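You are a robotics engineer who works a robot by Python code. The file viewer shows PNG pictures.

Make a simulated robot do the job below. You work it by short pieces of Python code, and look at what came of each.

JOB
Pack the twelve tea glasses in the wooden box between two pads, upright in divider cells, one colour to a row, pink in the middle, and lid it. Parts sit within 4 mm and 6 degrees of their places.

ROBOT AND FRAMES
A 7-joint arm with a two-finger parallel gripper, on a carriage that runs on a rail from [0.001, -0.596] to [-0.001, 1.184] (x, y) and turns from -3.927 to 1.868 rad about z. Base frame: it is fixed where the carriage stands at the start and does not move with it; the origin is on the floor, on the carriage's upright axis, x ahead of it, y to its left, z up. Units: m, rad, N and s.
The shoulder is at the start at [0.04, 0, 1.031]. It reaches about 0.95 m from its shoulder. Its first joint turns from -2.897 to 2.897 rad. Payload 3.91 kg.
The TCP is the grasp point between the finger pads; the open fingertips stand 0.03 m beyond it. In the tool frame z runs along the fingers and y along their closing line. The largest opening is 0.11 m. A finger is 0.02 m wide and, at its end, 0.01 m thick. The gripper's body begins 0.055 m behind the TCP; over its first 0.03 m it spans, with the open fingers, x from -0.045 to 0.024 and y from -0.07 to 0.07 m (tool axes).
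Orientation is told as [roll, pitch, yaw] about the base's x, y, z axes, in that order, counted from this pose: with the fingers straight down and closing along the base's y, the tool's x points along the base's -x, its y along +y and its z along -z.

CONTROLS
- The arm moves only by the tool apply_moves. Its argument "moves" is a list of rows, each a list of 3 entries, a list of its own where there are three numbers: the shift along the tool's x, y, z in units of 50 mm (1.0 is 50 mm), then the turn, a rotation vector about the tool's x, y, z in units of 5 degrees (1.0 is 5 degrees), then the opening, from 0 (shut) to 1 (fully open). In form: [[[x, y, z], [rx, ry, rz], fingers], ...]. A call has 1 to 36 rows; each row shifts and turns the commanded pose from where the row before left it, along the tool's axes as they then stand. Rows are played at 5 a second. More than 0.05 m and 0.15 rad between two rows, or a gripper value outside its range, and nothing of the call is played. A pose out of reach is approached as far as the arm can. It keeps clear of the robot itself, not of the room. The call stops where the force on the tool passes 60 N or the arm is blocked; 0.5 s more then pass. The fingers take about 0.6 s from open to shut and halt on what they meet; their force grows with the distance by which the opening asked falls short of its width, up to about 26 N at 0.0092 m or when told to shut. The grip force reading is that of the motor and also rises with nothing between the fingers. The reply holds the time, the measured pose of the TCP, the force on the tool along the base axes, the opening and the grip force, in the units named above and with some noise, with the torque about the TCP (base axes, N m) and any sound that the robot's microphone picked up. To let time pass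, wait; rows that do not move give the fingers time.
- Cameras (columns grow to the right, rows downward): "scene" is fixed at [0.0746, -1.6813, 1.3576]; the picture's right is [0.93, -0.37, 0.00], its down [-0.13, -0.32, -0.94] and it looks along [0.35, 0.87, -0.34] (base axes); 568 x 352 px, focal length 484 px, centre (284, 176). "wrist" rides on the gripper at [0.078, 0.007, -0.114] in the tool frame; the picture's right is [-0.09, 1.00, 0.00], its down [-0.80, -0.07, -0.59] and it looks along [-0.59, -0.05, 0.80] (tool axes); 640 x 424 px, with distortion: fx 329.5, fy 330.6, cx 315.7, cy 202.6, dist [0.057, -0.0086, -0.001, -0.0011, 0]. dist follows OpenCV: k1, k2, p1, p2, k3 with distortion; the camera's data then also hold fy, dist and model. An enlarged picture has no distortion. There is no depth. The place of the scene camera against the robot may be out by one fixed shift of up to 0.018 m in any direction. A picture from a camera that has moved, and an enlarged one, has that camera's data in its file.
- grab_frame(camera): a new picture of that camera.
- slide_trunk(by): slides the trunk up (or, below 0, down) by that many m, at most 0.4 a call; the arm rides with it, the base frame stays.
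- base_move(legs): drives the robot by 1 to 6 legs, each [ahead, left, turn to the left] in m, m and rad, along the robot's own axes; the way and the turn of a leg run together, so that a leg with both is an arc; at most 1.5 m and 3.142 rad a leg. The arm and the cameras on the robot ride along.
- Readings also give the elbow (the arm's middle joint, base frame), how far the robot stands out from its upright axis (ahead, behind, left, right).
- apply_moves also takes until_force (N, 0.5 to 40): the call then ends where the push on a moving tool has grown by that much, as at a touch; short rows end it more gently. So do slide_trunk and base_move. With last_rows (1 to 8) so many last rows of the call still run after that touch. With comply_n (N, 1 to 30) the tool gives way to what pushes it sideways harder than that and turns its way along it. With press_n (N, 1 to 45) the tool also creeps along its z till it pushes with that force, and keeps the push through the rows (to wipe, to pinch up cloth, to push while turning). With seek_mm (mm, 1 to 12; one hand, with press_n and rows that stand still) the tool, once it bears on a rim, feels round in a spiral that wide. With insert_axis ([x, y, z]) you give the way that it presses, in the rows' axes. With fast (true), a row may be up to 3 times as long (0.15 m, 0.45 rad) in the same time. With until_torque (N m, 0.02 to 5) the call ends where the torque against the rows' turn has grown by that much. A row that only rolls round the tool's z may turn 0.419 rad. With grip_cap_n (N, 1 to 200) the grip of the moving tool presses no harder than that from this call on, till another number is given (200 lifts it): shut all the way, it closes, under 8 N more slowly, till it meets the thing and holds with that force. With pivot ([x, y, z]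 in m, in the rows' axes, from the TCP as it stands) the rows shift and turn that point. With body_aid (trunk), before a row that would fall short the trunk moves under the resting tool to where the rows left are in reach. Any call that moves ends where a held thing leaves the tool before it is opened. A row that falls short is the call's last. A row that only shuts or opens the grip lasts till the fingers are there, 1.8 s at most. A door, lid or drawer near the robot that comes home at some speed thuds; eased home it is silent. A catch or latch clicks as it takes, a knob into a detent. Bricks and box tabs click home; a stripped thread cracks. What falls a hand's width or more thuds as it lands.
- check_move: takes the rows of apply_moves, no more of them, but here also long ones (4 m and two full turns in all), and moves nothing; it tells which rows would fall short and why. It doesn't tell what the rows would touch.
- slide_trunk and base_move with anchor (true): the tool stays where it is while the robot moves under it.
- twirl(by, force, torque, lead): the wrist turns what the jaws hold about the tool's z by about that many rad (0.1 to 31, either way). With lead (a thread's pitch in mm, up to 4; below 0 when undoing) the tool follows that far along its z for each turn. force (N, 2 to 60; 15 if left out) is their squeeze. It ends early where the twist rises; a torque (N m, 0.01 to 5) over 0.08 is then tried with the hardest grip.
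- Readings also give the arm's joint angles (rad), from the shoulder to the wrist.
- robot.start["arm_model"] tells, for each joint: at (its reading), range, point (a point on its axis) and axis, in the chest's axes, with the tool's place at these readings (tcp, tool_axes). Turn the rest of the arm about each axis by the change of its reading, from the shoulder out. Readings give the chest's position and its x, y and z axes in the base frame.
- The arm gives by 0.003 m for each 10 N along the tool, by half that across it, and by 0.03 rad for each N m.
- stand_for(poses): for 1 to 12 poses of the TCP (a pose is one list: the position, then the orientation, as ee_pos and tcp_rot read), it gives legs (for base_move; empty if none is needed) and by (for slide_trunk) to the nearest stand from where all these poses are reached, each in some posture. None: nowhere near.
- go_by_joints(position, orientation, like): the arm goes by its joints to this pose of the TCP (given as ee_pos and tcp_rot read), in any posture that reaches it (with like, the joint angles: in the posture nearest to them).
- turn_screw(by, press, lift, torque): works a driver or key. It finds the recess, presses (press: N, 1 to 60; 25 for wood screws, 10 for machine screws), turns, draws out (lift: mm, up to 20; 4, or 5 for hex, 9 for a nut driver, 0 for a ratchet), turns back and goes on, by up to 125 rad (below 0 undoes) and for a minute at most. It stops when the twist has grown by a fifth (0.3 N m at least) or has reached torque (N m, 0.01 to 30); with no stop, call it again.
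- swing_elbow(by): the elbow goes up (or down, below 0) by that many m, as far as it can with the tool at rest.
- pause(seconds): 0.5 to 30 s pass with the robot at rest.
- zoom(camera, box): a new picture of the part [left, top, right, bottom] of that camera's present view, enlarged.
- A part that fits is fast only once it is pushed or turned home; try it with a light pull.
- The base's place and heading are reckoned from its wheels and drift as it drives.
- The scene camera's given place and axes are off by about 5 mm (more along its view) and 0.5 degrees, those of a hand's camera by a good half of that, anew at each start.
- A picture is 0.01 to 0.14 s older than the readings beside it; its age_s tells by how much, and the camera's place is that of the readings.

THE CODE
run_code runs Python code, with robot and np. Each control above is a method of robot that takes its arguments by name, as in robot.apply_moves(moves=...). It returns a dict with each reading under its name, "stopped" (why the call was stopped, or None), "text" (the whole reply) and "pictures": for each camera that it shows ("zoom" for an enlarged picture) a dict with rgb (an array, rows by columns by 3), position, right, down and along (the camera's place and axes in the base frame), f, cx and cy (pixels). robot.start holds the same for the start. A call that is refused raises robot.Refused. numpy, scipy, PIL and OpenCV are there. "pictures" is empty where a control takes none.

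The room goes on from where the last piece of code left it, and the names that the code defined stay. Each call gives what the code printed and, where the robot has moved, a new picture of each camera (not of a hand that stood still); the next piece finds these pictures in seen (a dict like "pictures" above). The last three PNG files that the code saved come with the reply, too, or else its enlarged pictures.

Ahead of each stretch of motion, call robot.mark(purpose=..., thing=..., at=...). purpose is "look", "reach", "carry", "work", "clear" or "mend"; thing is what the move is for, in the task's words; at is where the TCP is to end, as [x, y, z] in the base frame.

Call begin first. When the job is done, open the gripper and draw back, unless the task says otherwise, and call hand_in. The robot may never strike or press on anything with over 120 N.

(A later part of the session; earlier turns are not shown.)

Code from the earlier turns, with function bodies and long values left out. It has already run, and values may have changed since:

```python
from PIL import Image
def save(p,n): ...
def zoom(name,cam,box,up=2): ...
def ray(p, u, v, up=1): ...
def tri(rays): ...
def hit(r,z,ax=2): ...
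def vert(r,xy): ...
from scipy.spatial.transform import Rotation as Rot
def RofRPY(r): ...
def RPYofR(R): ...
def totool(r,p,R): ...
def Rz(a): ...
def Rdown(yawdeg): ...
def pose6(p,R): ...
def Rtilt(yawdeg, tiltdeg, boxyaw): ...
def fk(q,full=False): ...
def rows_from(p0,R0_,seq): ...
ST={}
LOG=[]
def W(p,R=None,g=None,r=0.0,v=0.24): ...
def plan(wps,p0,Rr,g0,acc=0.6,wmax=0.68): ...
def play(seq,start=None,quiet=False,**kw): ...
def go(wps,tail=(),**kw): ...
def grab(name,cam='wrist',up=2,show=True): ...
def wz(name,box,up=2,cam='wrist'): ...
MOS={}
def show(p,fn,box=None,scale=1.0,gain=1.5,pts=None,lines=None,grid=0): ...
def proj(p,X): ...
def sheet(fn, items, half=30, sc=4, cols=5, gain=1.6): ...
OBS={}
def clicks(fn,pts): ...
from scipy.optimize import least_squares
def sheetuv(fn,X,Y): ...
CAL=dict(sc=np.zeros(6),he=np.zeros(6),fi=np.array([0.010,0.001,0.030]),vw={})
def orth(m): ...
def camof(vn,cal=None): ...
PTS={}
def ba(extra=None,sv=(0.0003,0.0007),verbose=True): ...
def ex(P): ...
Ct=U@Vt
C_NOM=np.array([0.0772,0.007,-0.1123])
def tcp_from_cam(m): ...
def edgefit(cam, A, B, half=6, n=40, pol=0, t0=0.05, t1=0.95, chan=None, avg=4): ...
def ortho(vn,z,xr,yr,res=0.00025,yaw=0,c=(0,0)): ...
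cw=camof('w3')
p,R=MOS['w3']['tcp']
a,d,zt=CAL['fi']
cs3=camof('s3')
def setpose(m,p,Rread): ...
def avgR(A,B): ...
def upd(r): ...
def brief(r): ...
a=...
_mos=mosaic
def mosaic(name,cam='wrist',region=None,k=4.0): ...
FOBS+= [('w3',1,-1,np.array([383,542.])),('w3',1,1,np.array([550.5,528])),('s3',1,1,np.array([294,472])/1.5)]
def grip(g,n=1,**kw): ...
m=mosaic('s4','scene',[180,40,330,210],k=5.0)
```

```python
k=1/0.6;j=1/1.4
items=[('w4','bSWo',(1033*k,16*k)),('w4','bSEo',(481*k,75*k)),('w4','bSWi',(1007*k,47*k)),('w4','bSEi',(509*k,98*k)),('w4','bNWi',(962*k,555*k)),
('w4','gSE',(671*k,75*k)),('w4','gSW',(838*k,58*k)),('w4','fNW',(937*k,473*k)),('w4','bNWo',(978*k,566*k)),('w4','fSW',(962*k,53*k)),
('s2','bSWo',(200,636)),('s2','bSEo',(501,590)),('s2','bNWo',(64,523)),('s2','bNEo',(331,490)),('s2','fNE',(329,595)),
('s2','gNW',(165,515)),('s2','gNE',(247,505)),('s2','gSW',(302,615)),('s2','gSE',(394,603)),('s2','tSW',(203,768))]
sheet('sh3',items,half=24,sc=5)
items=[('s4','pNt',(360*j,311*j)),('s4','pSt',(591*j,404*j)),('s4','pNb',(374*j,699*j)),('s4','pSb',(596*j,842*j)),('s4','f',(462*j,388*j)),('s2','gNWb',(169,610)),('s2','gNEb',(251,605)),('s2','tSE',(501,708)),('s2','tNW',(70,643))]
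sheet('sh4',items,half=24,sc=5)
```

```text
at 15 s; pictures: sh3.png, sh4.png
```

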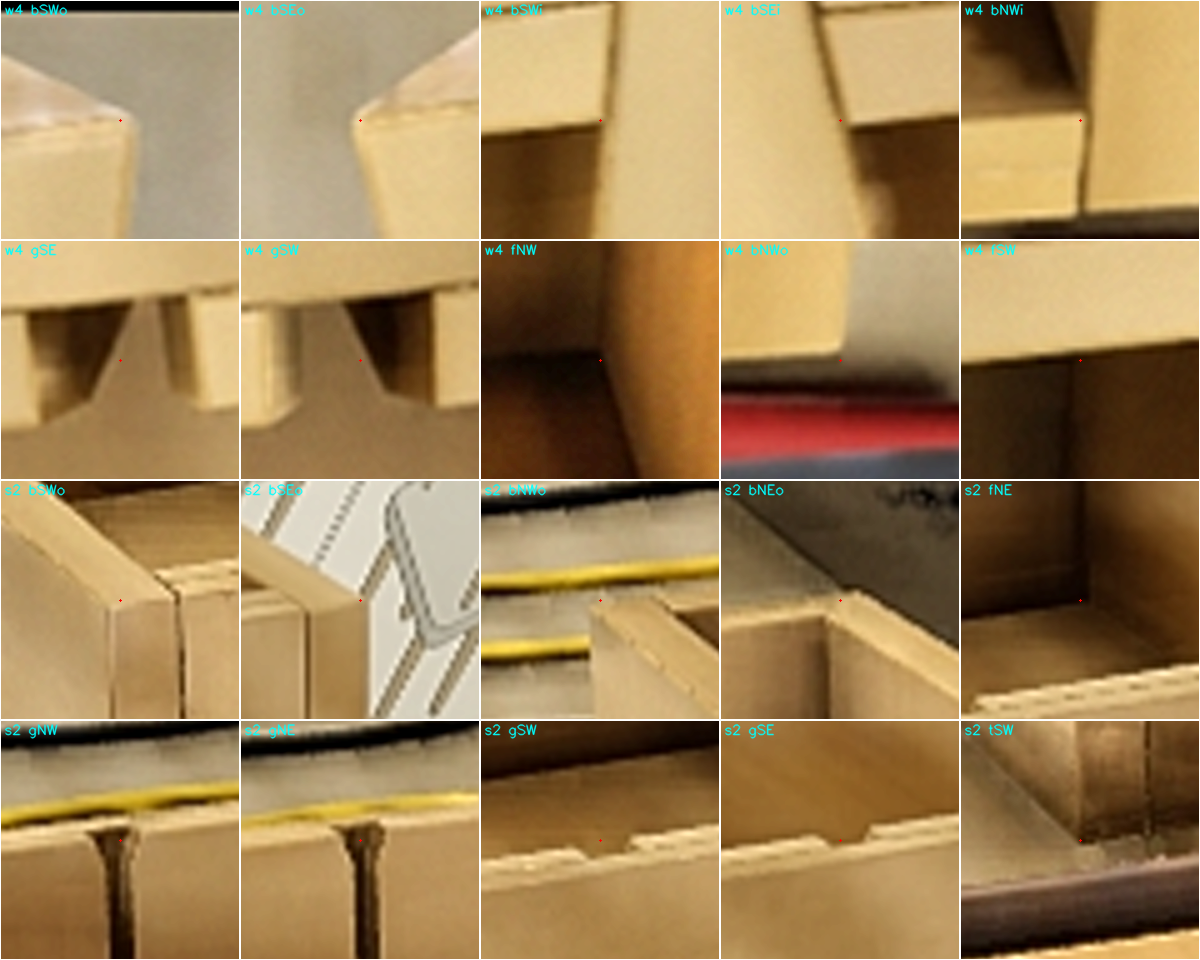

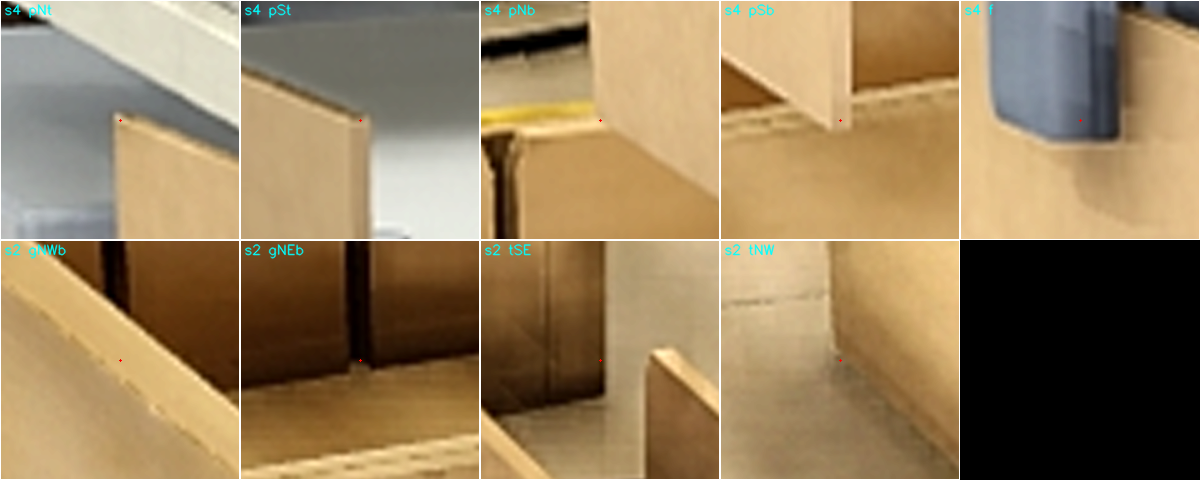

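```python
BN=['cx','cy','yaw','zr','ow','ol','iw','il','gs','gm','gl','zf','zt']
BOX=dict(zip(BN,[0.515,-0.093,0.107,0.851,0.11,0.145,0.102,0.135,0.034,0.004,0.14,0.764,0.756]))
def bp(B,x,y,z): 
    c,s=np.cos(B['yaw']),np.sin(B['yaw']);return np.array([B['cx']+c*x-s*y,B['cy']+s*x+c*y,z])
BOBS=[]
def addb(fn,X,Y,expr):
    vn,uv=sheetuv(fn,X,Y);BOBS.append((vn,compile(expr,'b','eval'),uv,expr))
for X,Y,e in [(138,118,'(-ow,-ol,zr)'),(352,116,'(ow,-ol,zr)'),(603,121,'(-iw,-il,zr)'),(850,128,'(iw,-il,zr)'),(1087,112,'(-iw,il,zr)'),
 (39,423,'(gs+gm,-il,zr)'),(201,409,'(gs-gm,-il,zr)'),(27,312,'(gs+gm,-gl,zr)'),(188,295,'(gs-gm,-gl,zr)'),(273,423,'(-gs+gm,-il,zr)'),(437,406,'(-gs-gm,-il,zr)'),(272,308,'(-gs+gm,-gl,zr)'),(434,292,'(-gs-gm,-gl,zr)'),
 (606,351,'(-iw,il,zf)'),(842,352,'(-ow,ol,zr)'),(108,607,'(-ow,-ol,zr)'),(368,599,'(ow,-ol,zr)'),(589,603,'(-ow,ol,zr)'),(858,590,'(ow,ol,zr)'),(828,613,'(iw,il,zr)'),(1084,603,'(iw,il,zf)'),
 (113,832,'(-gs,il,zr)'),(358,827,'(gs,il,zr)'),(607,843,'(-gs,-il,zr)'),(843,831,'(gs,-il,zr)'),(1082,843,'(-ow,-ol,zt)')]: addb('sh3',X,Y,e)
addb('sh4',359,372,'(gs,il,zf)');addb('sh4',605,396,'(ow,-ol,zt)')
BOBS.append(('w2',compile('(-ow,-ol,zr)','b','eval'),OBS.pop(('w2','boxSW')),'sw'));OBS.pop(('s2','boxSW'))
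vn,uv=sheetuv('sh4',1118,139);FOBS.append((vn,1,1,uv))
def ba(extra=None,sv=(0.0003,0.0007),verbose=True,pts=False):
    labs=sorted({l for (_,l) in OBS if sum(1 for (v,l2) in OBS if l2==l)>=2})
    vws=sorted({v for (v,l) in OBS if l in labs and MOS[v]['cam']=='wrist'}|{b[0] for b in BOBS if MOS[b[0]]['cam']=='wrist'})
    X0=[tri([ray(camof(v),*uv) for (v,l2),uv in OBS.items() if l2==l])[0] for l in labs];nb=len(BN);o=15+nb
    x0=np.r_[CAL['sc'],CAL['he'],CAL['fi'],[BOX[n] for n in BN],np.zeros(6*len(vws)),np.ravel(X0)]
    def unpack(x):
        cal=dict(sc=x[:6],he=x[6:12],fi=x[12:15],vw={v:x[o+6*i:o+6+6*i] for i,v in enumerate(vws)})
        return cal,dict(zip(labs,x[o+6*len(vws):].reshape(-1,3))),dict(zip(BN,x[15:o]))
    def res(x,detail=False):
        cal,P,B=unpack(x);cams={};out=[];names=[]
        def cam(v):
            if v not in cams: cams[v]=camof(v,cal)
            return cams[v]
        sg=lambda v:(0.8 if MOS[v]['cam']=='scene' else 1.3)
        for (v,l),uv in OBS.items():
            if l in P: out.append((proj(cam(v),P[l])[0]-uv)/sg(v));names.append((v,l))
        for v,e,uv,nm in BOBS:
            out.append((proj(cam(v),bp(B,*eval(e,{},B)))[0]-uv)/sg(v));names.append((v,nm))
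        c0=dict(cal,vw={})
        for v,sx,sy,uv in FOBS:
            m=MOS[v];p,R=m['tcp'];a,d,zt=cal['fi']
            out.append((proj(camof(v,c0),p+R@np.array([sx*a,sy*(m['w']/2+d),zt]))[0]-uv)/(1.5 if m['cam']=='scene' else 2.5));names.append((v,'f',sx,sy))
        if detail: return names,out
        pr=[cal['sc'][:3]/0.010,cal['sc'][3:]/0.008,cal['he'][:3]/0.003,cal['he'][3:]/0.005,(cal['fi']-[0.010,0.001,0.030])/[0.0007,0.001,0.0005]]
        for v in vws: pr+=[cal['vw'][v][:3]/sv[0],cal['vw'][v][3:]/sv[1]]
        if extra: pr.append(extra(P))
        return np.r_[np.ravel(out),np.concatenate(pr)]
    s=least_squares(res,x0,x_scale=1e-3,loss='soft_l1',f_scale=1.5)
    cal,P,B=unpack(s.x);CAL.update(cal);PTS.update(P);BOX.update(B)
    if verbose:
        sd=np.sqrt(np.diag(np.linalg.inv(s.jac.T@s.jac)))
        print('cost',s.cost,'sc',cal['sc']*1e3,'\nhe',cal['he']*1e3,'sd',sd[6:12]*1e3,'\nfi',cal['fi']*1e3)
        for v in vws: print(v,(cal['vw'][v]*1e3).round(2))
        for n,o_ in zip(*res(s.x,True)):
            if np.abs(o_).max()>1.5: print('  res',n,o_.round(1))
        print({n:(round(float(B[n]),4),round(float(sd[15+i]*1e3),2)) for i,n in enumerate(BN)})
        if pts:
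            for l in labs: print(l,P[l])
ba(ex,pts=True)
p,R=MOS['s4']['tcp'];c=camof('s4')
for X,Y,y in [(114,116,0.0016),(350,119,0.0016),(596,120,0.0016),(834,131,0.0016),(370,116,-0.0016),(851,128,-0.0016)]:
    vn,uv=sheetuv('sh4',X,Y);print((hit(totool(ray(c,*uv),p,R),y,1)*1e3).round(1))
```

```text
cost 10.304860545053629 sc [-0.7284  5.5396  0.2345 -3.4479 -5.5827 -0.915 ] 
he [-1.7531 -0.588   2.3832  4.7136 -2.0245  5.7171] sd [0.354  0.2488 0.7346 1.3492 1.6727 1.2836] 
fi [ 9.6536  0.8007 29.9378]
w1 [ 0.09 -0.03 -0.09 -0.14 -0.07 -0.1 ]
w2 [ 0.06  0.07  0.04  0.13 -0.03 -0.16]
w3 [ 0.04 -0.06 -0.05 -0.1  -0.06 -0.  ]
w4 [-0.12 -0.02  0.07  0.03  0.21  0.12]
{'cx': (0.5149, 0.46), 'cy': (-0.0938, 0.76), 'yaw': (0.105, 1.36), 'zr': (0.8516, 0.81), 'ow': (0.11, 0.24), 'ol': (0.1438, 0.36), 'iw': (0.1003, 0.26), 'il': (0.134, 0.35), 'gs': (0.0335, 0.12), 'gm': (0.0039, 0.11), 'gl': (0.1389, 0.38), 'zf': (0.7676, 1.06), 'zt': (0.7602, 0.93)}
l1N [ 0.5752 -0.3295  0.8087]
l1S [ 0.575  -0.6014  0.8095]
lidNE [ 0.5485 -0.3191  0.7765]
lidNW [ 0.3281 -0.3191  0.7766]
lidSW [ 0.3274 -0.6072  0.7767]
s1S [ 0.5799 -0.8698  0.8087]
s2S [ 0.62   -0.8699  0.8086]
s3S [ 0.6601 -0.8699  0.8086]
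[-129.7    1.6   12.8]
[132.5   1.6  12.5]
[-129.3    1.6  209.7]
[132.9   1.6 209.1]
[131.3  -1.6  12.7]
[131.1  -1.6 209.8]
at 15 s; pictures: none, as the robot has not moved
```

```python
def BY(): return np.degrees(BOX['yaw'])
def bpt(x,y,z): return bp(BOX,x,y,z)
def tobox(P):
    P=np.array(P);return Rz(-BOX['yaw'])@(P-[BOX['cx'],BOX['cy'],0])
def Rpad(theta): return Rtilt(90+BY(),90-theta,BY())
def plan_off(wps,off,start=None,**kw):
    p0,Rr=start or (ST['p'],ST['R']);off=np.array(off)
    seq=plan(wps,p0+Rr@off,Rr,ST['g'],**kw)
    return [(p-R@off,R,g) for p,R,g in seq]
def chk(seq):
    rows=rows_from(ST['p'],ST['R'],seq)
    print('rows',len(rows),'max step',max(np.linalg.norm(r[0])*0.05 for r in rows),max(np.linalg.norm(r[1])*np.radians(5) for r in rows),robot.check_move(moves=rows)['text'])
FP=np.array([0.0009,0.0015,0.2096])
seq=plan_off([W(bpt(0.088,0,0.868),Rpad(33),v=0.10)],FP,wmax=0.55)
chk(seq)
for p,R,g in seq: print(p,tobox(p+R@FP+R@[0.131,0,0]))
play(seq)
print('F',tobox(ST['p']+ST['R']@FP),[tobox(ST['p']+ST['R']@(FP+[a,0,b])) for a in(-0.131,0.131) for b in (0,-0.197)])
m=mosaic('w5');show(m,'t1',scale=0.6)
m=mosaic('s5','scene',[140,80,300,210],k=5.0);show(m,'t2',scale=1.5)
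```

```text
rows 11 max step 0.023355950845303515 0.10662446308493677 every row is in reach
[ 0.5234 -0.2078  1.0983] [ 0.0035 -0.2456  0.8884]
[ 0.512  -0.1986  1.095 ] [ 0.0111 -0.2353  0.8866]
[ 0.4981 -0.1871  1.0888] [ 0.0206 -0.2225  0.8843]
[ 0.4848 -0.1755  1.0803] [ 0.0301 -0.2096  0.882 ]
[ 0.4723 -0.1639  1.0696] [ 0.0395 -0.1968  0.8797]
[ 0.4607 -0.1521  1.0566] [ 0.049  -0.184   0.8774]
[ 0.4504 -0.1402  1.0417] [ 0.0584 -0.1712  0.8751]
[ 0.4415 -0.1282  1.0248] [ 0.0679 -0.1583  0.8729]
[ 0.4343 -0.116   1.0063] [ 0.0773 -0.1455  0.8706]
[ 0.4298 -0.1061  0.9902] [ 0.0849 -0.1352  0.8687]
[ 0.4283 -0.102   0.9834] [ 0.088 -0.131  0.868]
t 18.1 p [ 0.4273 -0.1004  0.983 ] cam-read [-1.3 -1.7 -0.7] rpy [-56.81   0.03  96.02] F [0.5, -0.4, -0.4] T [0.0, 0.03, -0.01] w 0.002 gf 26.4 stopped None
    joint angles: [-0.443, 0.351, 0.567, 2.293, -1.888, 0.878, 0.862]
    rows 11 err mm [-1.   1.6 -0.4] deg [-0.05  0.19  0.  ]
F [0.0868 0.0017 0.867 ] [array([0.0868, 0.1327, 0.8669]), array([-0.0781,  0.1327,  0.9748]), array([ 0.0868, -0.1293,  0.8671]), array([-0.0781, -0.1293,  0.9749])]
w5 mosaic 2524 1138 15 1336.9
t1 origin [0, 0] scale 0.6
s5 mosaic 800 647 4 2403.3
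t2 origin [0, 0] scale 1.5
at 18 s; pictures: scene, wrist, t1.png, t2.png
```

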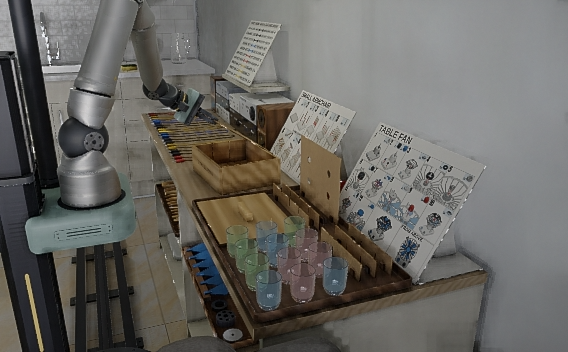

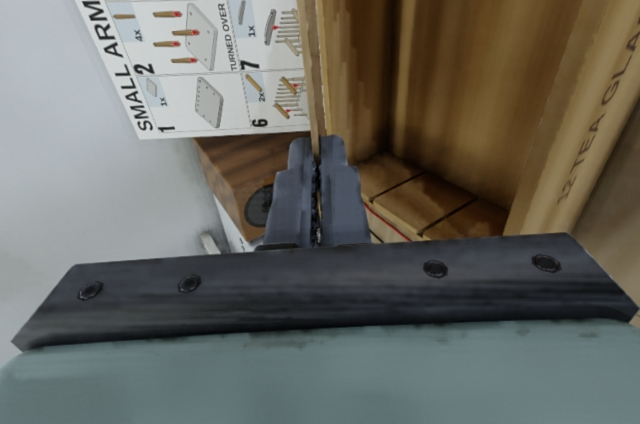

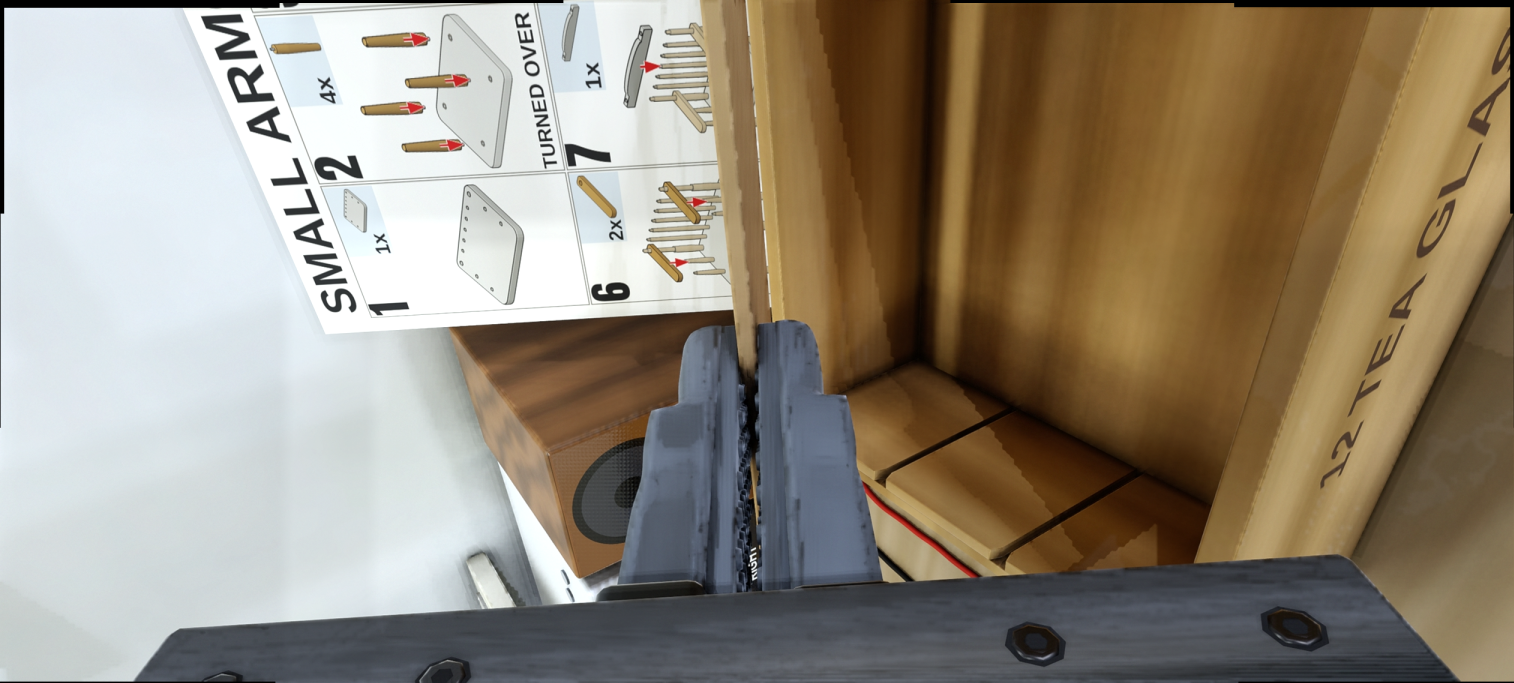

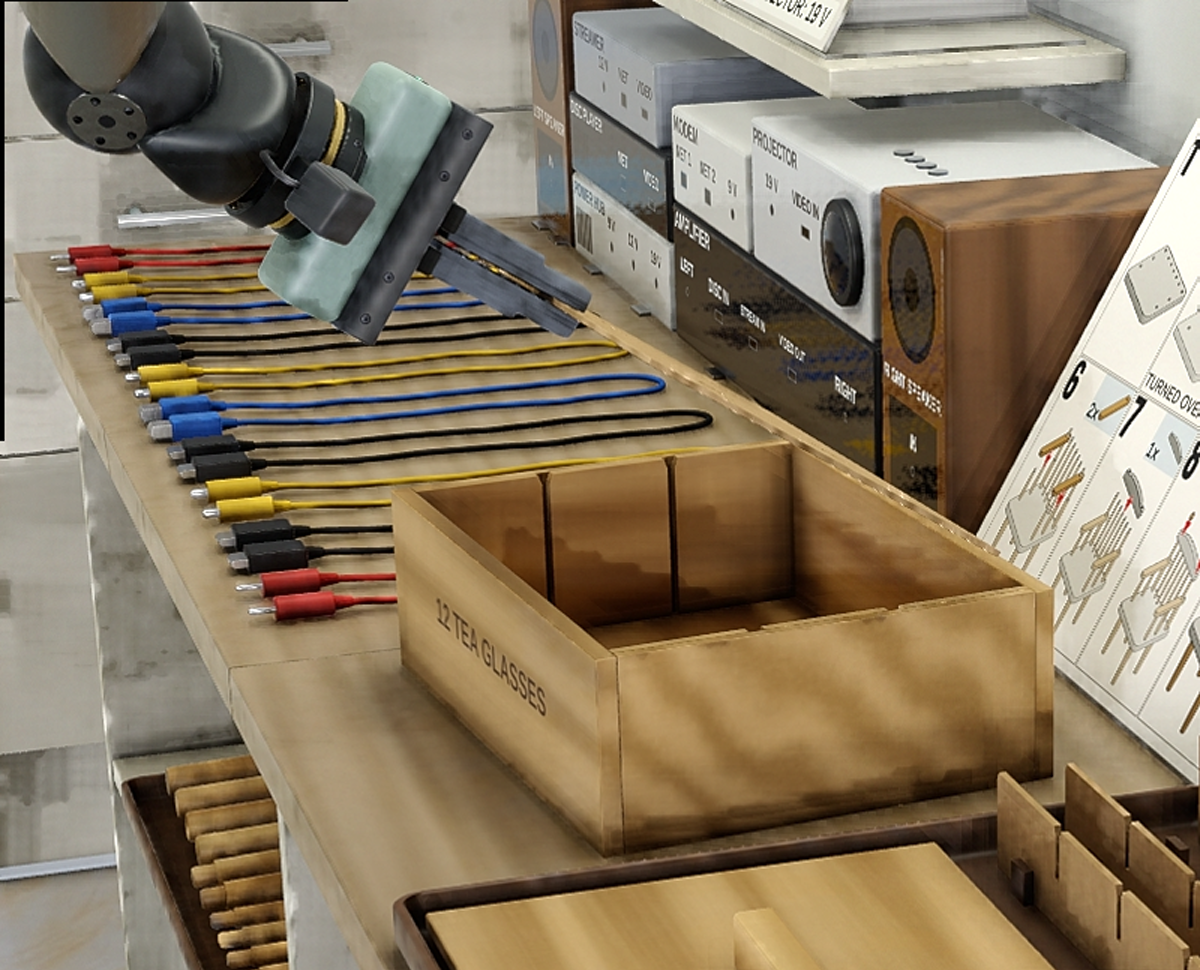

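```python
def boxlines():
    B=BOX;L=[]
    for w_,l_,z in ((B['ow'],B['ol'],B['zr']),(B['iw'],B['il'],B['zr']),(B['iw'],B['il'],B['zf'])):
        L.append([bpt(a*w_,b*l_,z) for a,b in((-1,-1),(1,-1),(1,1),(-1,1),(-1,-1))])
    for a in(-1,1):
        for b in(-1,1): L.append([bpt(a*B['gs'],b*B['il'],B['zr']),bpt(a*B['gs'],b*B['il'],B['zf'])])
    return L
def projl(cam,L):
    out=[]
    for l in L:
        l=np.array(l);P=np.concatenate([np.linspace(a,b,12) for a,b in zip(l[:-1],l[1:])])
        P=P[(P-cam['position'])@cam['along']>0.03]
        if len(P)>1: out.append(proj(cam,P))
    return out
def padlines(p,R,c=0.0009,top=0.0127):
    return [[p+R@np.array([c+a*0.131,0,top+b*0.197]) for a,b in((-1,0),(1,0),(1,1),(-1,1),(-1,0))]]
L=boxlines()+padlines(ST['p'],ST['R'])
show(MOS['w5'],'t1',[1150,450,2150,1000],1.3,lines=projl(camof('w5'),L))
show(MOS['s5'],'t2',[240,160,740,480],2.5,lines=projl(camof('s5'),L))
```

```text
t1 origin [1150, 450] scale 1.3
t2 origin [240, 160] scale 2.5
at 18 s; pictures: t1.png, t2.png
```

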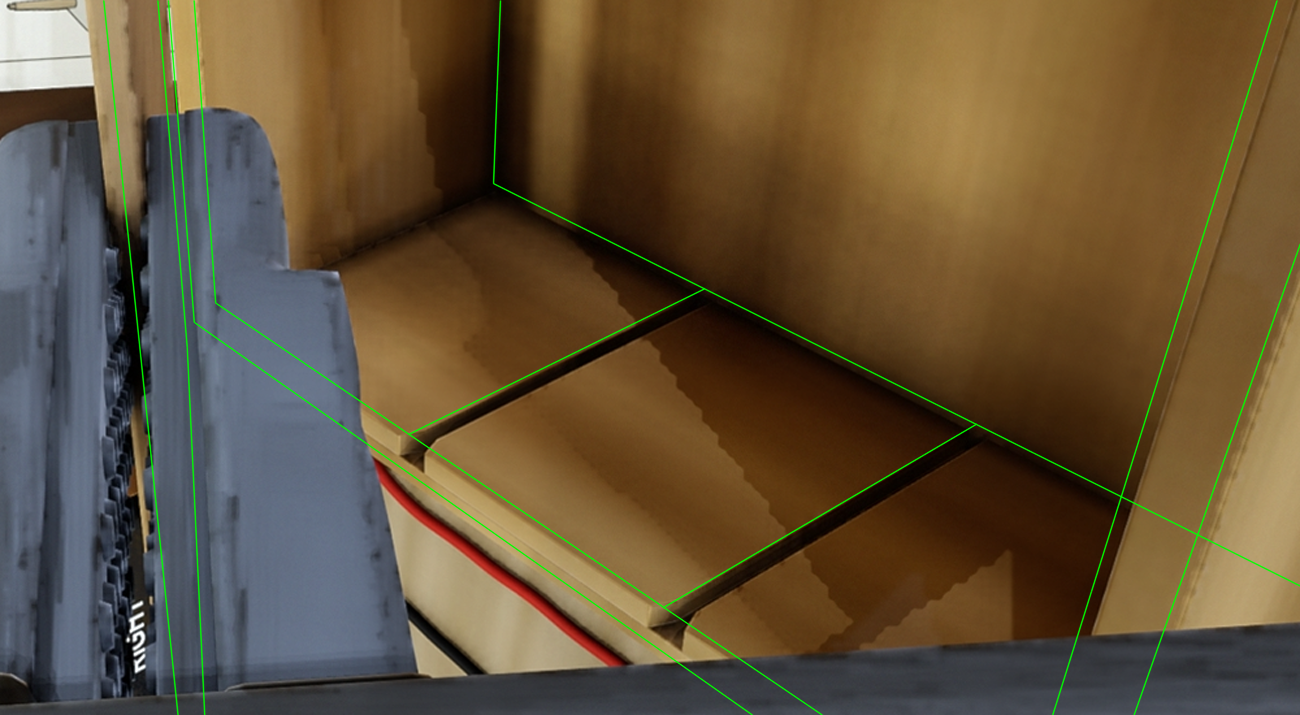

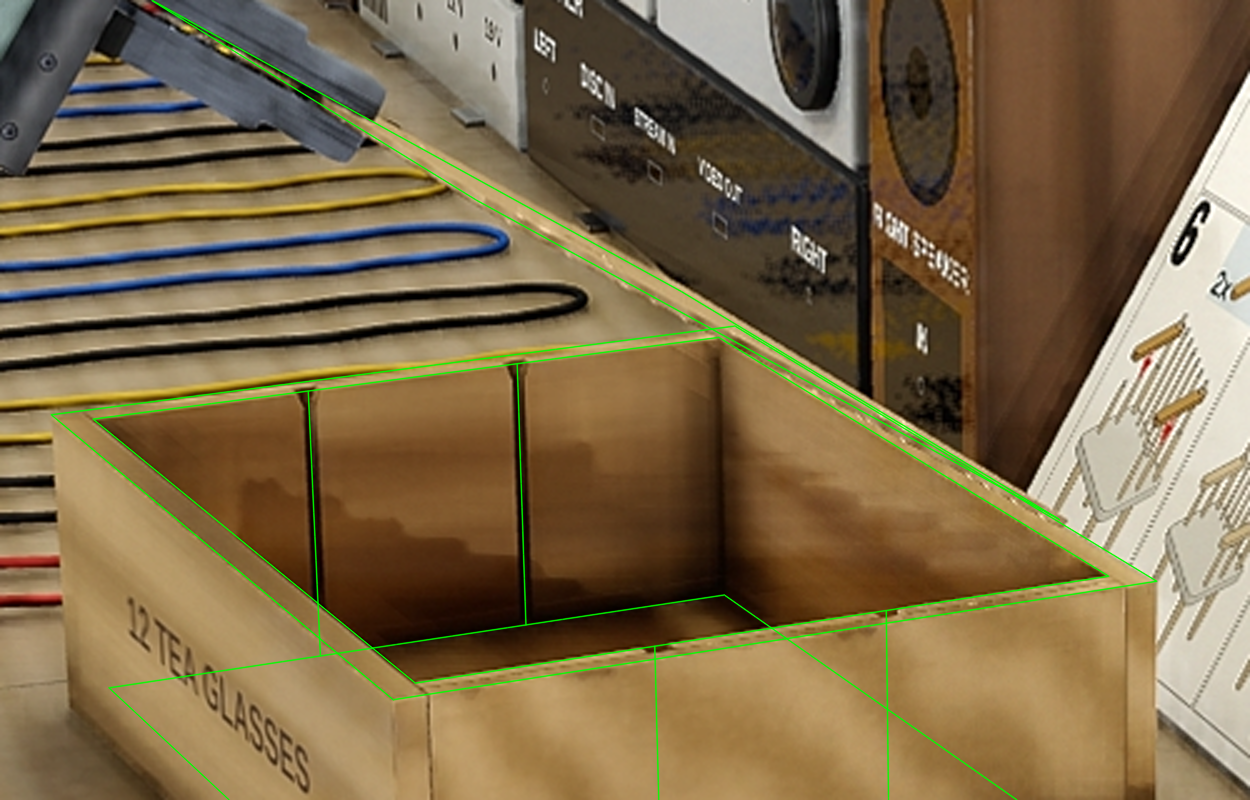

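```python
f=lambda X,Y:(1150+X/1.3,450+Y/1.3)
items=[('w5','gNE',f(412,458)),('w5','gNW',f(668,635)),('w5','gNEb',f(712,297)),('w5','gNWb',f(985,432)),('w5','fNE',f(497,190)),('s5','f',(240+365/2.5,160+135/2.5)),('s5','pS',(240+1065/2.5,160+520/2.5))]
sheet('sh5',items,half=30,sc=5,cols=4)
```

```text
at 18 s; pictures: sh5.png
```

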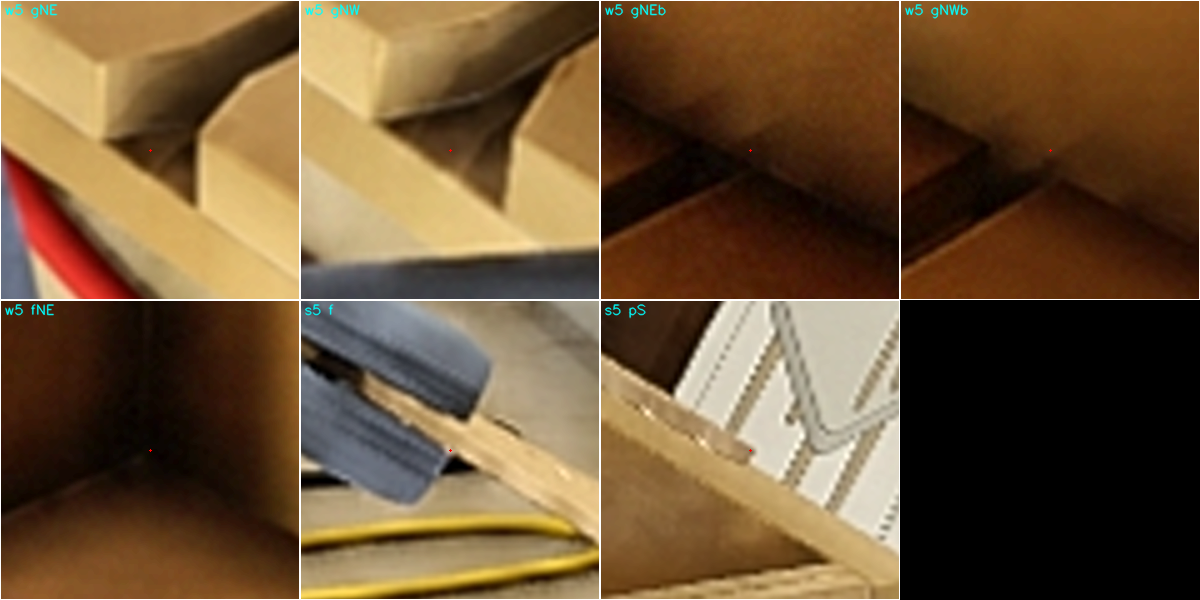

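```python
for X,Y,e in [(104,65,'(gs+gm,il,zr)'),(105,140,'(gs+gm,gl,zr)'),(199,132,'(gs-gm,il,zr)'),(197,209,'(gs-gm,gl,zr)'),(386,40,'(-gs+gm,il,zr)'),(381,121,'(-gs+gm,gl,zr)'),(514,130,'(-gs-gm,il,zr)'),(504,213,'(-gs-gm,gl,zr)'),
  (724,156,'(gs,il,zf)'),(1024,163,'(-gs,il,zf)'),(146,456,'(iw,il,zf)')]: addb('sh5',X,Y,e)
for X,Y,sx,sy in [(447,452,1,1),(468,422,1,-1)]:
    vn,uv=sheetuv('sh5',X,Y);FOBS.append((vn,sx,sy,uv))
import copy
sav=copy.deepcopy((CAL,BOX))
print('--- readings');ba(ex)
print('--- readings, loose');ba(ex,sv=(0.0012,0.002))
rd={v:MOS[v]['tcp'] for v in MOS}
pairs=(('s1','w1'),('s2','w2'),('s3','w3'),('s4','w4'),('s5','w5'))
for a,b in pairs:
    pc,Rc=tcp_from_cam(MOS[b]['given']);print(b,(pc-rd[b][0])*1e3);setpose(MOS[b],pc,Rc);MOS[a]['tcp']=(pc,Rc)
print('--- cam');ba(ex)
for a,b in pairs:
    setpose(MOS[b],*rd[b]);MOS[a]['tcp']=rd[a]
```

```text
--- readings
cost 15.988361149907252 sc [ 0.6952  3.4193  0.3246 -3.1898 -5.1373  0.683 ] 
he [-1.6106 -0.7305  2.6665  4.2226 -2.9661  4.6374] sd [0.3165 0.226  0.608  1.1555 1.4615 1.1702] 
fi [ 9.6528  0.82   30.1635]
w1 [ 0.02 -0.11 -0.12 -0.44  0.01  0.03]
w2 [ 0.1   0.12  0.02  0.18 -0.11 -0.27]
w3 [ 0.06 -0.04 -0.04 -0.08 -0.08 -0.02]
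w4 [-0.34  0.23  0.24  0.58  0.53  0.11]
w5 [ 0.15 -0.23 -0.06 -0.24  0.   -0.24]
{'cx': (0.5142, 0.4), 'cy': (-0.0926, 0.57), 'yaw': (0.1064, 1.19), 'zr': (0.851, 0.45), 'ow': (0.1102, 0.22), 'ol': (0.1443, 0.29), 'iw': (0.1005, 0.25), 'il': (0.1345, 0.26), 'gs': (0.0336, 0.1), 'gm': (0.0039, 0.09), 'gl': (0.1395, 0.28), 'zf': (0.7672, 0.6), 'zt': (0.7596, 0.64)}
--- readings, loose
cost 11.620048919803892 sc [ 0.4218  2.5279  0.754  -3.2859 -5.3091  0.7602] 
he [-1.5728 -0.8062  2.0339  4.0136 -1.6864  3.8789] sd [0.421  0.3171 0.7601 1.7159 2.1401 1.6691] 
fi [ 9.6771  0.8904 30.0216]
w1 [ 0.46 -0.28 -0.5  -0.79 -0.16 -0.  ]
w2 [ 0.31  0.24  0.16  0.27 -0.3  -0.29]
w3 [ 0.32 -0.03 -0.05 -0.12 -0.19 -0.05]
w4 [-0.53  0.46  0.38  0.51  0.42  0.1 ]
w5 [ 0.26 -0.57  0.19  0.01  0.27 -0.09]
{'cx': (0.514, 0.61), 'cy': (-0.093, 1.16), 'yaw': (0.1067, 1.55), 'zr': (0.8513, 0.7), 'ow': (0.1103, 0.28), 'ol': (0.1441, 0.44), 'iw': (0.1006, 0.3), 'il': (0.1343, 0.42), 'gs': (0.0336, 0.12), 'gm': (0.0039, 0.09), 'gl': (0.1393, 0.43), 'zf': (0.7673, 0.89), 'zt': (0.7597, 0.86)}
w1 [ 0.3379 -1.2027  0.0103]
w2 [-1.6235  0.0998 -0.515 ]
w3 [ 0.0474 -1.3805 -0.7395]
w4 [ 0.1407 -0.9883  0.0742]
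w5 [-1.279  -1.7388 -0.659 ]
--- cam
cost 24.384896484387202 sc [ 2.2894  4.2282 -0.7241 -3.5109 -5.0661  1.6699] 
he [-1.8697 -0.8177  3.3684  3.8929 -2.0147  4.0928] sd [0.3205 0.2295 0.709  1.2022 1.487  1.2386] 
fi [ 9.6327  0.8028 30.718 ]
w1 [ 0.06 -0.03 -0.09 -0.24 -0.05  0.05]
w2 [ 0.5  -0.12 -0.16 -0.31 -0.65 -0.3 ]
w3 [-0.25  0.15  0.17  0.26  0.29  0.12]
w4 [-0.73  0.16  0.07  0.31  0.63  0.2 ]
w5 [ 0.18 -0.07  0.11  0.04 -0.07 -0.18]
  res ('s2', 'f', 1, -1) [-1.6  0. ]
{'cx': (0.5135, 0.48), 'cy': (-0.0942, 0.58), 'yaw': (0.1077, 1.26), 'zr': (0.8503, 0.52), 'ow': (0.1101, 0.23), 'ol': (0.144, 0.29), 'iw': (0.1004, 0.25), 'il': (0.1343, 0.26), 'gs': (0.0336, 0.11), 'gm': (0.0039, 0.09), 'gl': (0.1392, 0.28), 'zf': (0.7664, 0.66), 'zt': (0.759, 0.7)}
at 18 s; pictures: none, as the robot has not moved
```

```python
ba(ex,sv=(0.0005,0.001),verbose=False);print({k_:round(float(v),4) for k_,v in BOX.items()})
zf=BOX['zf']
seq=plan_off([W(bpt(0.090,0,0.83),Rpad(32),v=0.06,r=0.02),W(bpt(0.0972,0,zf+0.001),Rpad(30),v=0.06)],FP)
chk(seq)
play(seq,until_force=3.0)
print('F',tobox(ST['p']+ST['R']@FP),[tobox(ST['p']+ST['R']@(FP+[a,0,b])) for a in(-0.131,0.131) for b in (0,-0.197)])
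m=mosaic('s6','scene',[140,100,300,210],k=5.0)
show(m,'t2',scale=1.7,lines=projl(camof('s6'),padlines(ST['p'],ST['R'])))
```

```text
{'cx': 0.5141, 'cy': -0.0928, 'yaw': 0.1065, 'zr': 0.8511, 'ow': 0.1102, 'ol': 0.1442, 'iw': 0.1006, 'il': 0.1344, 'gs': 0.0336, 'gm': 0.0039, 'gl': 0.1394, 'zf': 0.7672, 'zt': 0.7597}
rows 9 max step 0.012416577066993938 0.006371215318294676 every row is in reach
t 22.8 p [ 0.4297 -0.1046  0.8743] cam-read [-1.7 -1.3 -0.3] rpy [-60.04  -0.    96.28] F [0.3, 1.5, -0.5] T [0.09, -0.05, 0.06] w 0.002 gf 25.9 stopped None
    joint angles: [-0.492, 0.686, 0.515, 2.316, -2.201, 1.155, 1.164]
    rows 9 err mm [-1.3 -3.8 -0. ] deg [ 0.01 -0.04  0.18]
F [ 0.0956 -0.0031  0.7683] [array([0.0952, 0.1279, 0.7683]), array([-0.0755,  0.1274,  0.8667]), array([ 0.096 , -0.1341,  0.7683]), array([-0.0746, -0.1346,  0.8667])]
s6 mosaic 800 548 4 2403.3
t2 origin [0, 0] scale 1.7
at 23 s; pictures: scene, wrist, t2.png
```

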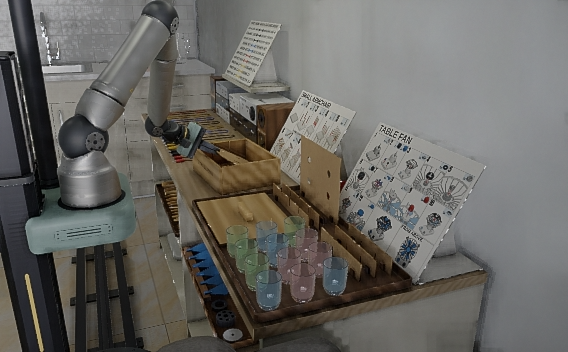

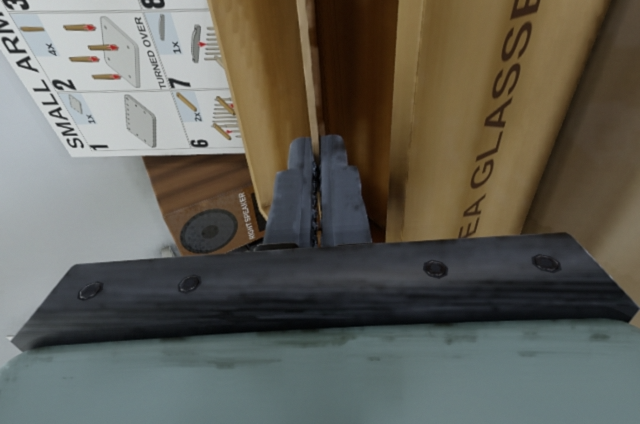

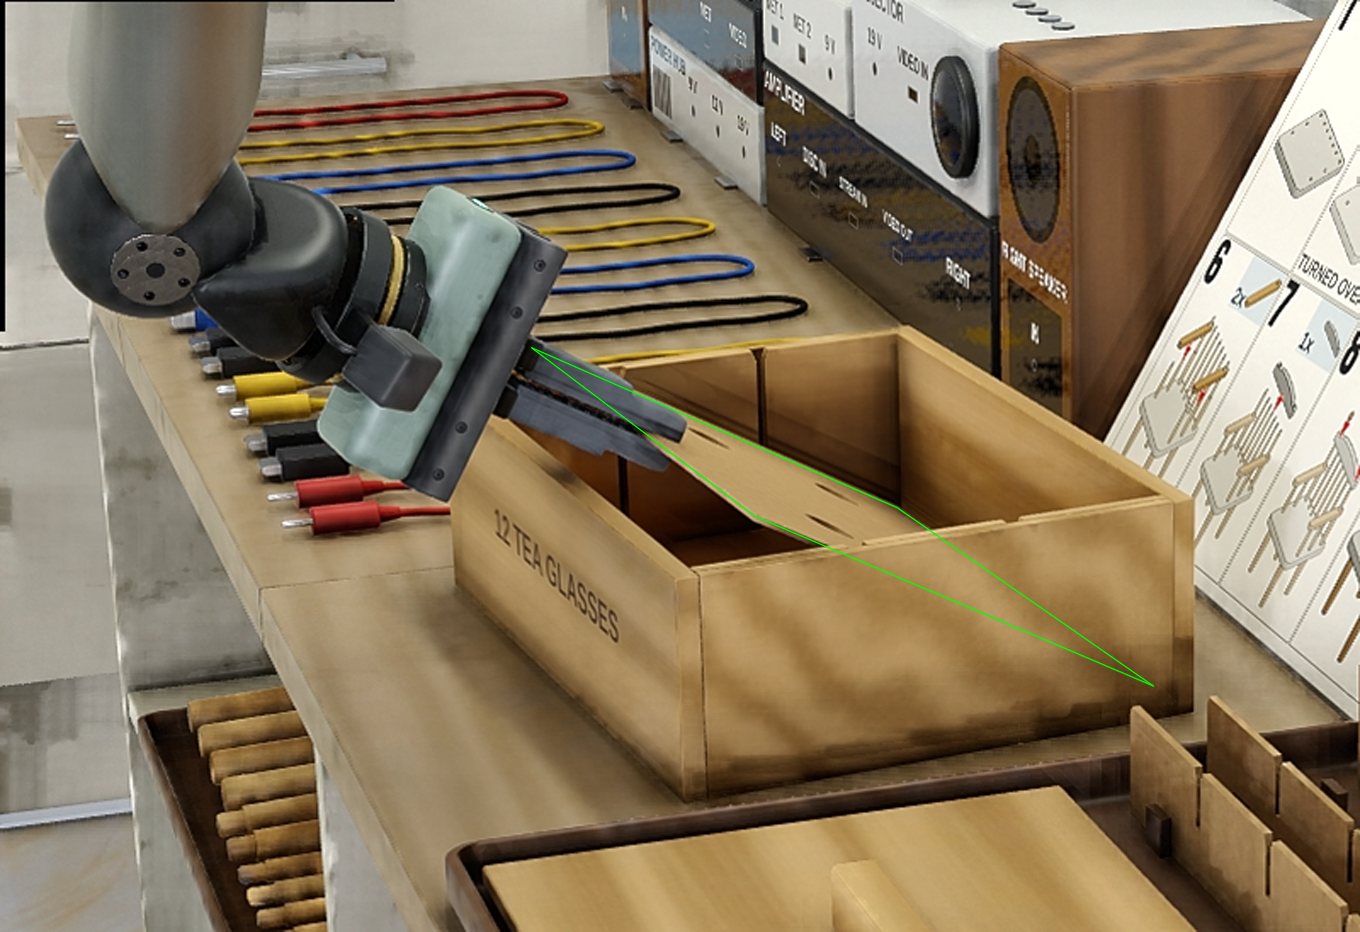

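```python
seq=plan_off([W(bpt(0.0972,0.0005,zf+0.0005),Rpad(30),v=0.02)],FP)
play(seq)
print('F',tobox(ST['p']+ST['R']@FP),[tobox(ST['p']+ST['R']@(FP+[a,0,b])) for a in(-0.131,0.131) for b in (0,-0.197)])
for r in LOG:
    p,R=fk(np.array(r['joint angles']));Cx=np.array(r['chest axes']).T
    print(r['time'],((np.array(r['chest position'])+Cx@p-r['ee_pos'])*1e3).round(1),r['chest position'],r['joint angles'])
```

```text
t 23.4 p [ 0.4319 -0.0998  0.8734] cam-read [-1.2 -1.8 -1.1] rpy [-60.06   0.15  96.11] F [-1.3, -2.2, 0.4] T [0.01, -0.01, -0.01] w 0.002 gf 25.9 stopped None
    joint angles: [-0.499, 0.693, 0.515, 2.299, -2.19, 1.155, 1.154]
    rows 1 err mm [ 1.   0.5 -0.4] deg [-0.15 -0.08  0.01]
F [0.0984 0.0006 0.7675] [array([0.0983, 0.1316, 0.7671]), array([-0.0724,  0.1319,  0.8655]), array([ 0.0984, -0.1304,  0.7679]), array([-0.0723, -0.1301,  0.8662])]
5.4 [ 0.1 -1.3  1.2] [0.0006, -0.4178, 1.0323] [1.058, 0.07, 0.304, 1.93, -0.023, 1.148, -1.456]
8.1 [-0.6 -1.   0.7] [0.0006, -0.4179, 1.0322] [0.442, 0.649, 0.628, 1.26, -0.382, 1.349, -1.405]
11.7 [-0.2 -0.1  1.1] [0.0007, -0.4179, 1.0322] [0.438, 0.724, 0.59, 1.391, -0.415, 1.15, -1.372]
12.3 [-0.2 -0.1  1. ] [0.0006, -0.4179, 1.0322] [0.438, 0.724, 0.59, 1.391, -0.415, 1.15, -1.374]
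15.2 [-0.5 -0.2  2.2] [0.0007, -0.4179, 1.0328] [0.126, 0.452, 0.749, 1.497, -0.314, 1.307, -1.028]
18.1 [ 0.9 -2.2  1. ] [0.0007, -0.4178, 1.0328] [-0.443, 0.351, 0.567, 2.293, -1.888, 0.878, 0.862]
22.8 [-0.7  0.1  0.6] [0.0007, -0.4177, 1.0319] [-0.492, 0.686, 0.515, 2.316, -2.201, 1.155, 1.164]
23.4 [-1.5  1.5  0.5] [0.0002, -0.4164, 1.0311] [-0.499, 0.693, 0.515, 2.299, -2.19, 1.155, 1.154]
at 23 s; pictures: scene, wrist
```

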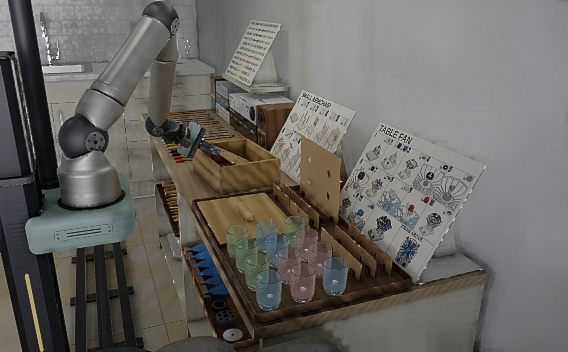

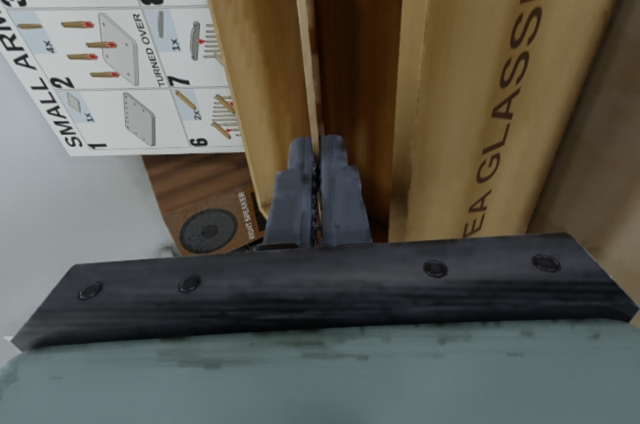

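```python
def finger_pose(xb,z,alpha,wid,yb,d=0.0127):
    # lower finger's inner face passes through (xb,z) at tool depth d
    R=Rpad(alpha);return (bpt(xb,yb,z)-R@np.array([0.0009,wid/2+0.0005,d]),R,wid/0.11)
F=tobox(ST['p']+ST['R']@FP);yb=F[1]
def Nof(th): return F[0]-0.197*np.cos(np.radians(th)),zf+0.197*np.sin(np.radians(th))
seq=[]
for th,al,wd in [(29.8,30,0.012),(29.5,30,0.022),(29.2,31,0.032),(28.6,36,0.034),(28,43,0.034),(27.3,50,0.034),(26.6,57,0.034),(26,64,0.034),(25.4,70,0.034),(25,75,0.034)]:
    seq.append(finger_pose(*Nof(th),al,wd,yb))
p,R,g=seq[-1]
seq+=[(p-R@np.array([0,0,a]),R,g) for a in (0.006,0.014,0.024,0.04)]
for p,R,g in seq:
    y=g*0.055+0.0008
    print([ (tobox(p+R@np.array([0,y+a,b]))[[0,2]]*1e3-[-100.6,851.1]).round(1) for a,b in ((0.01,0.03),(0.015,0.003),(0.015,-0.04))],(tobox(p+R@np.array([0,0.07,-0.055]))[[0,2]]*1e3-[-100.6,851.1]).round(1))
chk(seq)
```

```text
[array([37.8, -3.5]), array([12. ,  5.6]), array([-25.3,  27.1])] [-62.4  -7.1]
[array([37.3, -4.4]), array([11.5,  4.7]), array([-25.8,  26.2])] [-60.4  -3.7]
[array([36.5, -5.5]), array([10.8,  4.1]), array([-26.1,  26.3])] [-58.6   1.2]
[array([33.9, -8.1]), array([9.2, 3.8]), array([-25.6,  29. ])] [-59.6   7.8]
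[array([ 30.7, -10.7]), array([7.5, 4. ]), array([-24. ,  33.4])] [-60.3  16.4]
[array([ 27.1, -13.4]), array([5.9, 4.1]), array([-21.7,  37. ])] [-59.8  24.6]
[array([ 23.6, -15.8]), array([4.7, 4.1]), array([-18.7,  40.2])] [-58.1  32.5]
[array([ 20.2, -17.6]), array([3.9, 4.5]), array([-15. ,  43.1])] [-55.   40.3]
[array([ 17.2, -19.1]), array([3.3, 4.5]), array([-11.4,  44.9])] [-51.5  46.3]
[array([ 14.9, -20. ]), array([3.1, 4.8]), array([-8. , 46.3])] [-47.8  51.2]
[array([ 13.4, -14.2]), array([ 1.6, 10.6]), array([-9.6, 52.1])] [-49.4  57. ]
[array([11.3, -6.5]), array([-0.5, 18.3]), array([-11.6,  59.9])] [-51.4  64.7]
[array([8.7, 3.2]), array([-3.1, 28. ]), array([-14.2,  69.5])] [-54.   74.4]
[array([ 4.6, 18.6]), array([-7.2, 43.4]), array([-18.4,  85. ])] [-58.2  89.8]
rows 14 max step 0.016000000000000042 0.12217304763960313 every row is in reach
at 23 s; pictures: scene, wrist
```

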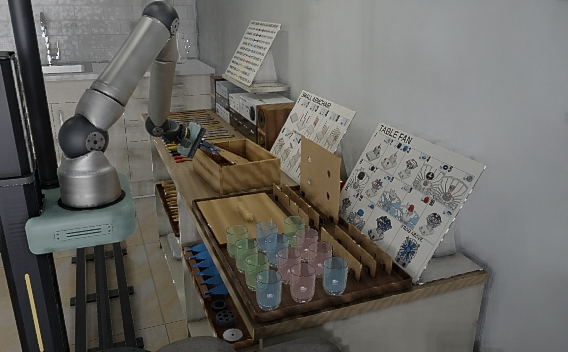

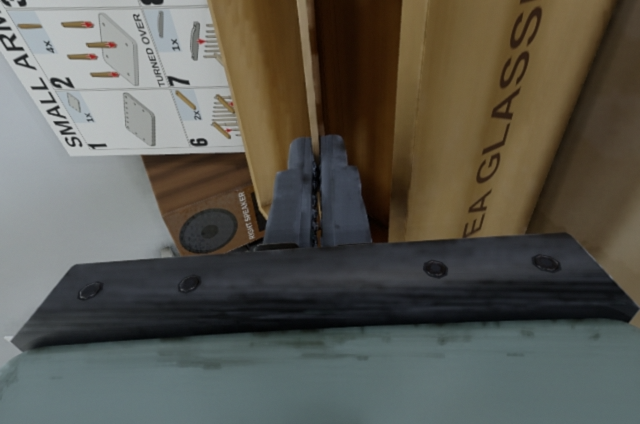

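```python
REL=seq
# gripper body from scene + wrist
p,R=MOS['s3']['tcp'];c=camof('s3')
for uv in [(197,216),(199,270),(470,198),(470,248),(469,135),(159,135),(157,199),(158,248)]:
    print(uv,[(hit(totool(ray(c,*uv,1.5),p,R),x,0)*1e3).round(1) for x in (0.023,-0.023)])
p,R=MOS['w2']['tcp'];c=camof('w2')
for uv in [(1340,556),(178,631)]:
    print(uv,(hit(totool(ray(c,*uv,0.6),p,R),-0.055,2)*1e3).round(1))
for v in ('w2','w3'):
    im,xs,ys=ortho(v,0.8087,(0.555,0.625),(-0.52,-0.32),0.0002)
    im=(im*1.5).clip(0,255).astype(np.uint8)
    globals()['o_'+v]=im
Image.fromarray(np.hstack([o_w2,o_w3])).save('t1.png')
```

```text
(197, 216) [array([ 23. ,  57.2, -77. ]), array([-23. ,  37.8, -65.2])]
(199, 270) [array([ 23. ,  56. , -56.6]), array([-23. ,  36.6, -43.9])]
(470, 198) [array([ 23. , -54.6, -74.9]), array([-23. , -78.4, -63. ])]
(470, 248) [array([ 23. , -55.5, -55.5]), array([-23. , -79.3, -42.8])]
(469, 135) [array([ 23. , -53.1, -99.2]), array([-23. , -76.8, -88.1])]
(159, 135) [array([  23. ,   72.6, -108.3]), array([-23. ,  53.8, -97.6])]
(157, 199) [array([ 23. ,  73.1, -84.7]), array([-23. ,  54.3, -73.1])]
(158, 248) [array([ 23. ,  72.5, -66.3]), array([-23. ,  53.7, -54. ])]
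(1340, 556) [ 21.9  55.2 -55. ]
(178, 631) [ 21.8 -55.6 -55. ]
at 23 s; pictures: t1.png
```

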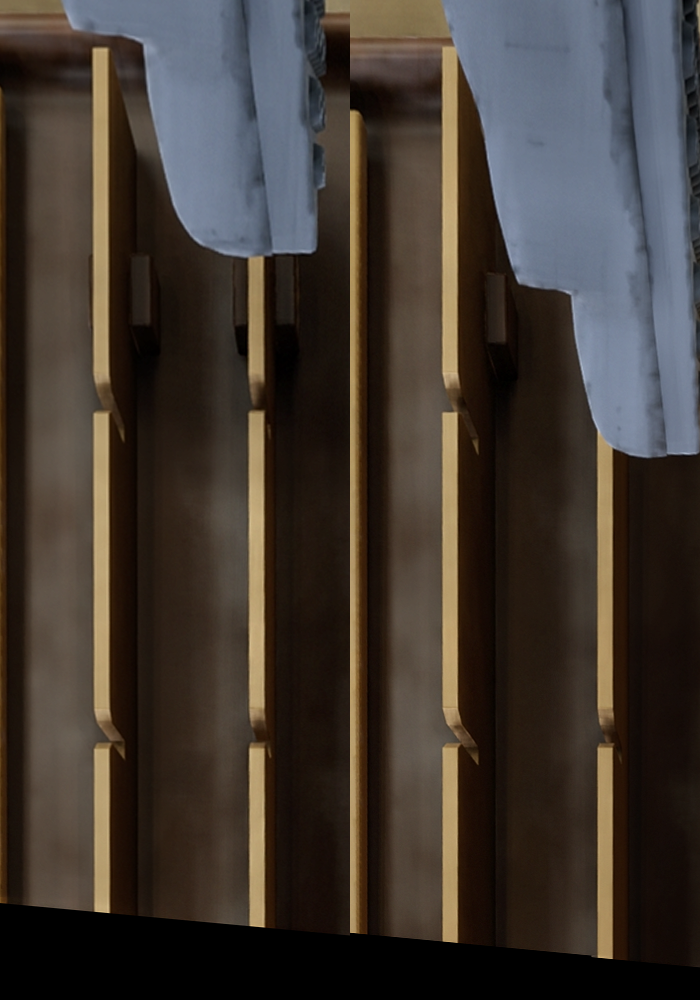

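```python
robot.mark(purpose='clear',thing='bottom pad',at=[float(x) for x in REL[-1][0]])
r=play(REL)
m=mosaic('w7');show(m,'t1',scale=0.6)
```

```text
t 26.6 p [ 0.4363 -0.0966  0.9068] cam-read [ 0.2 -2.6  0.5] rpy [-14.81  -0.    95.89] F [-1.2, 0.9, -0.3] T [-0.06, 0.02, -0.03] w 0.0342 gf 0.1 stopped None
    joint angles: [-0.117, 0.606, 0.801, 1.97, -0.948, 0.738, -0.173]
    rows 14 err mm [-1.2  2.8  0.9] deg [-0.02  0.19 -0.21]
w7 mosaic 2524 1138 15 1336.9
t1 origin [0, 0] scale 0.6
at 27 s; pictures: scene, wrist, t1.png
```

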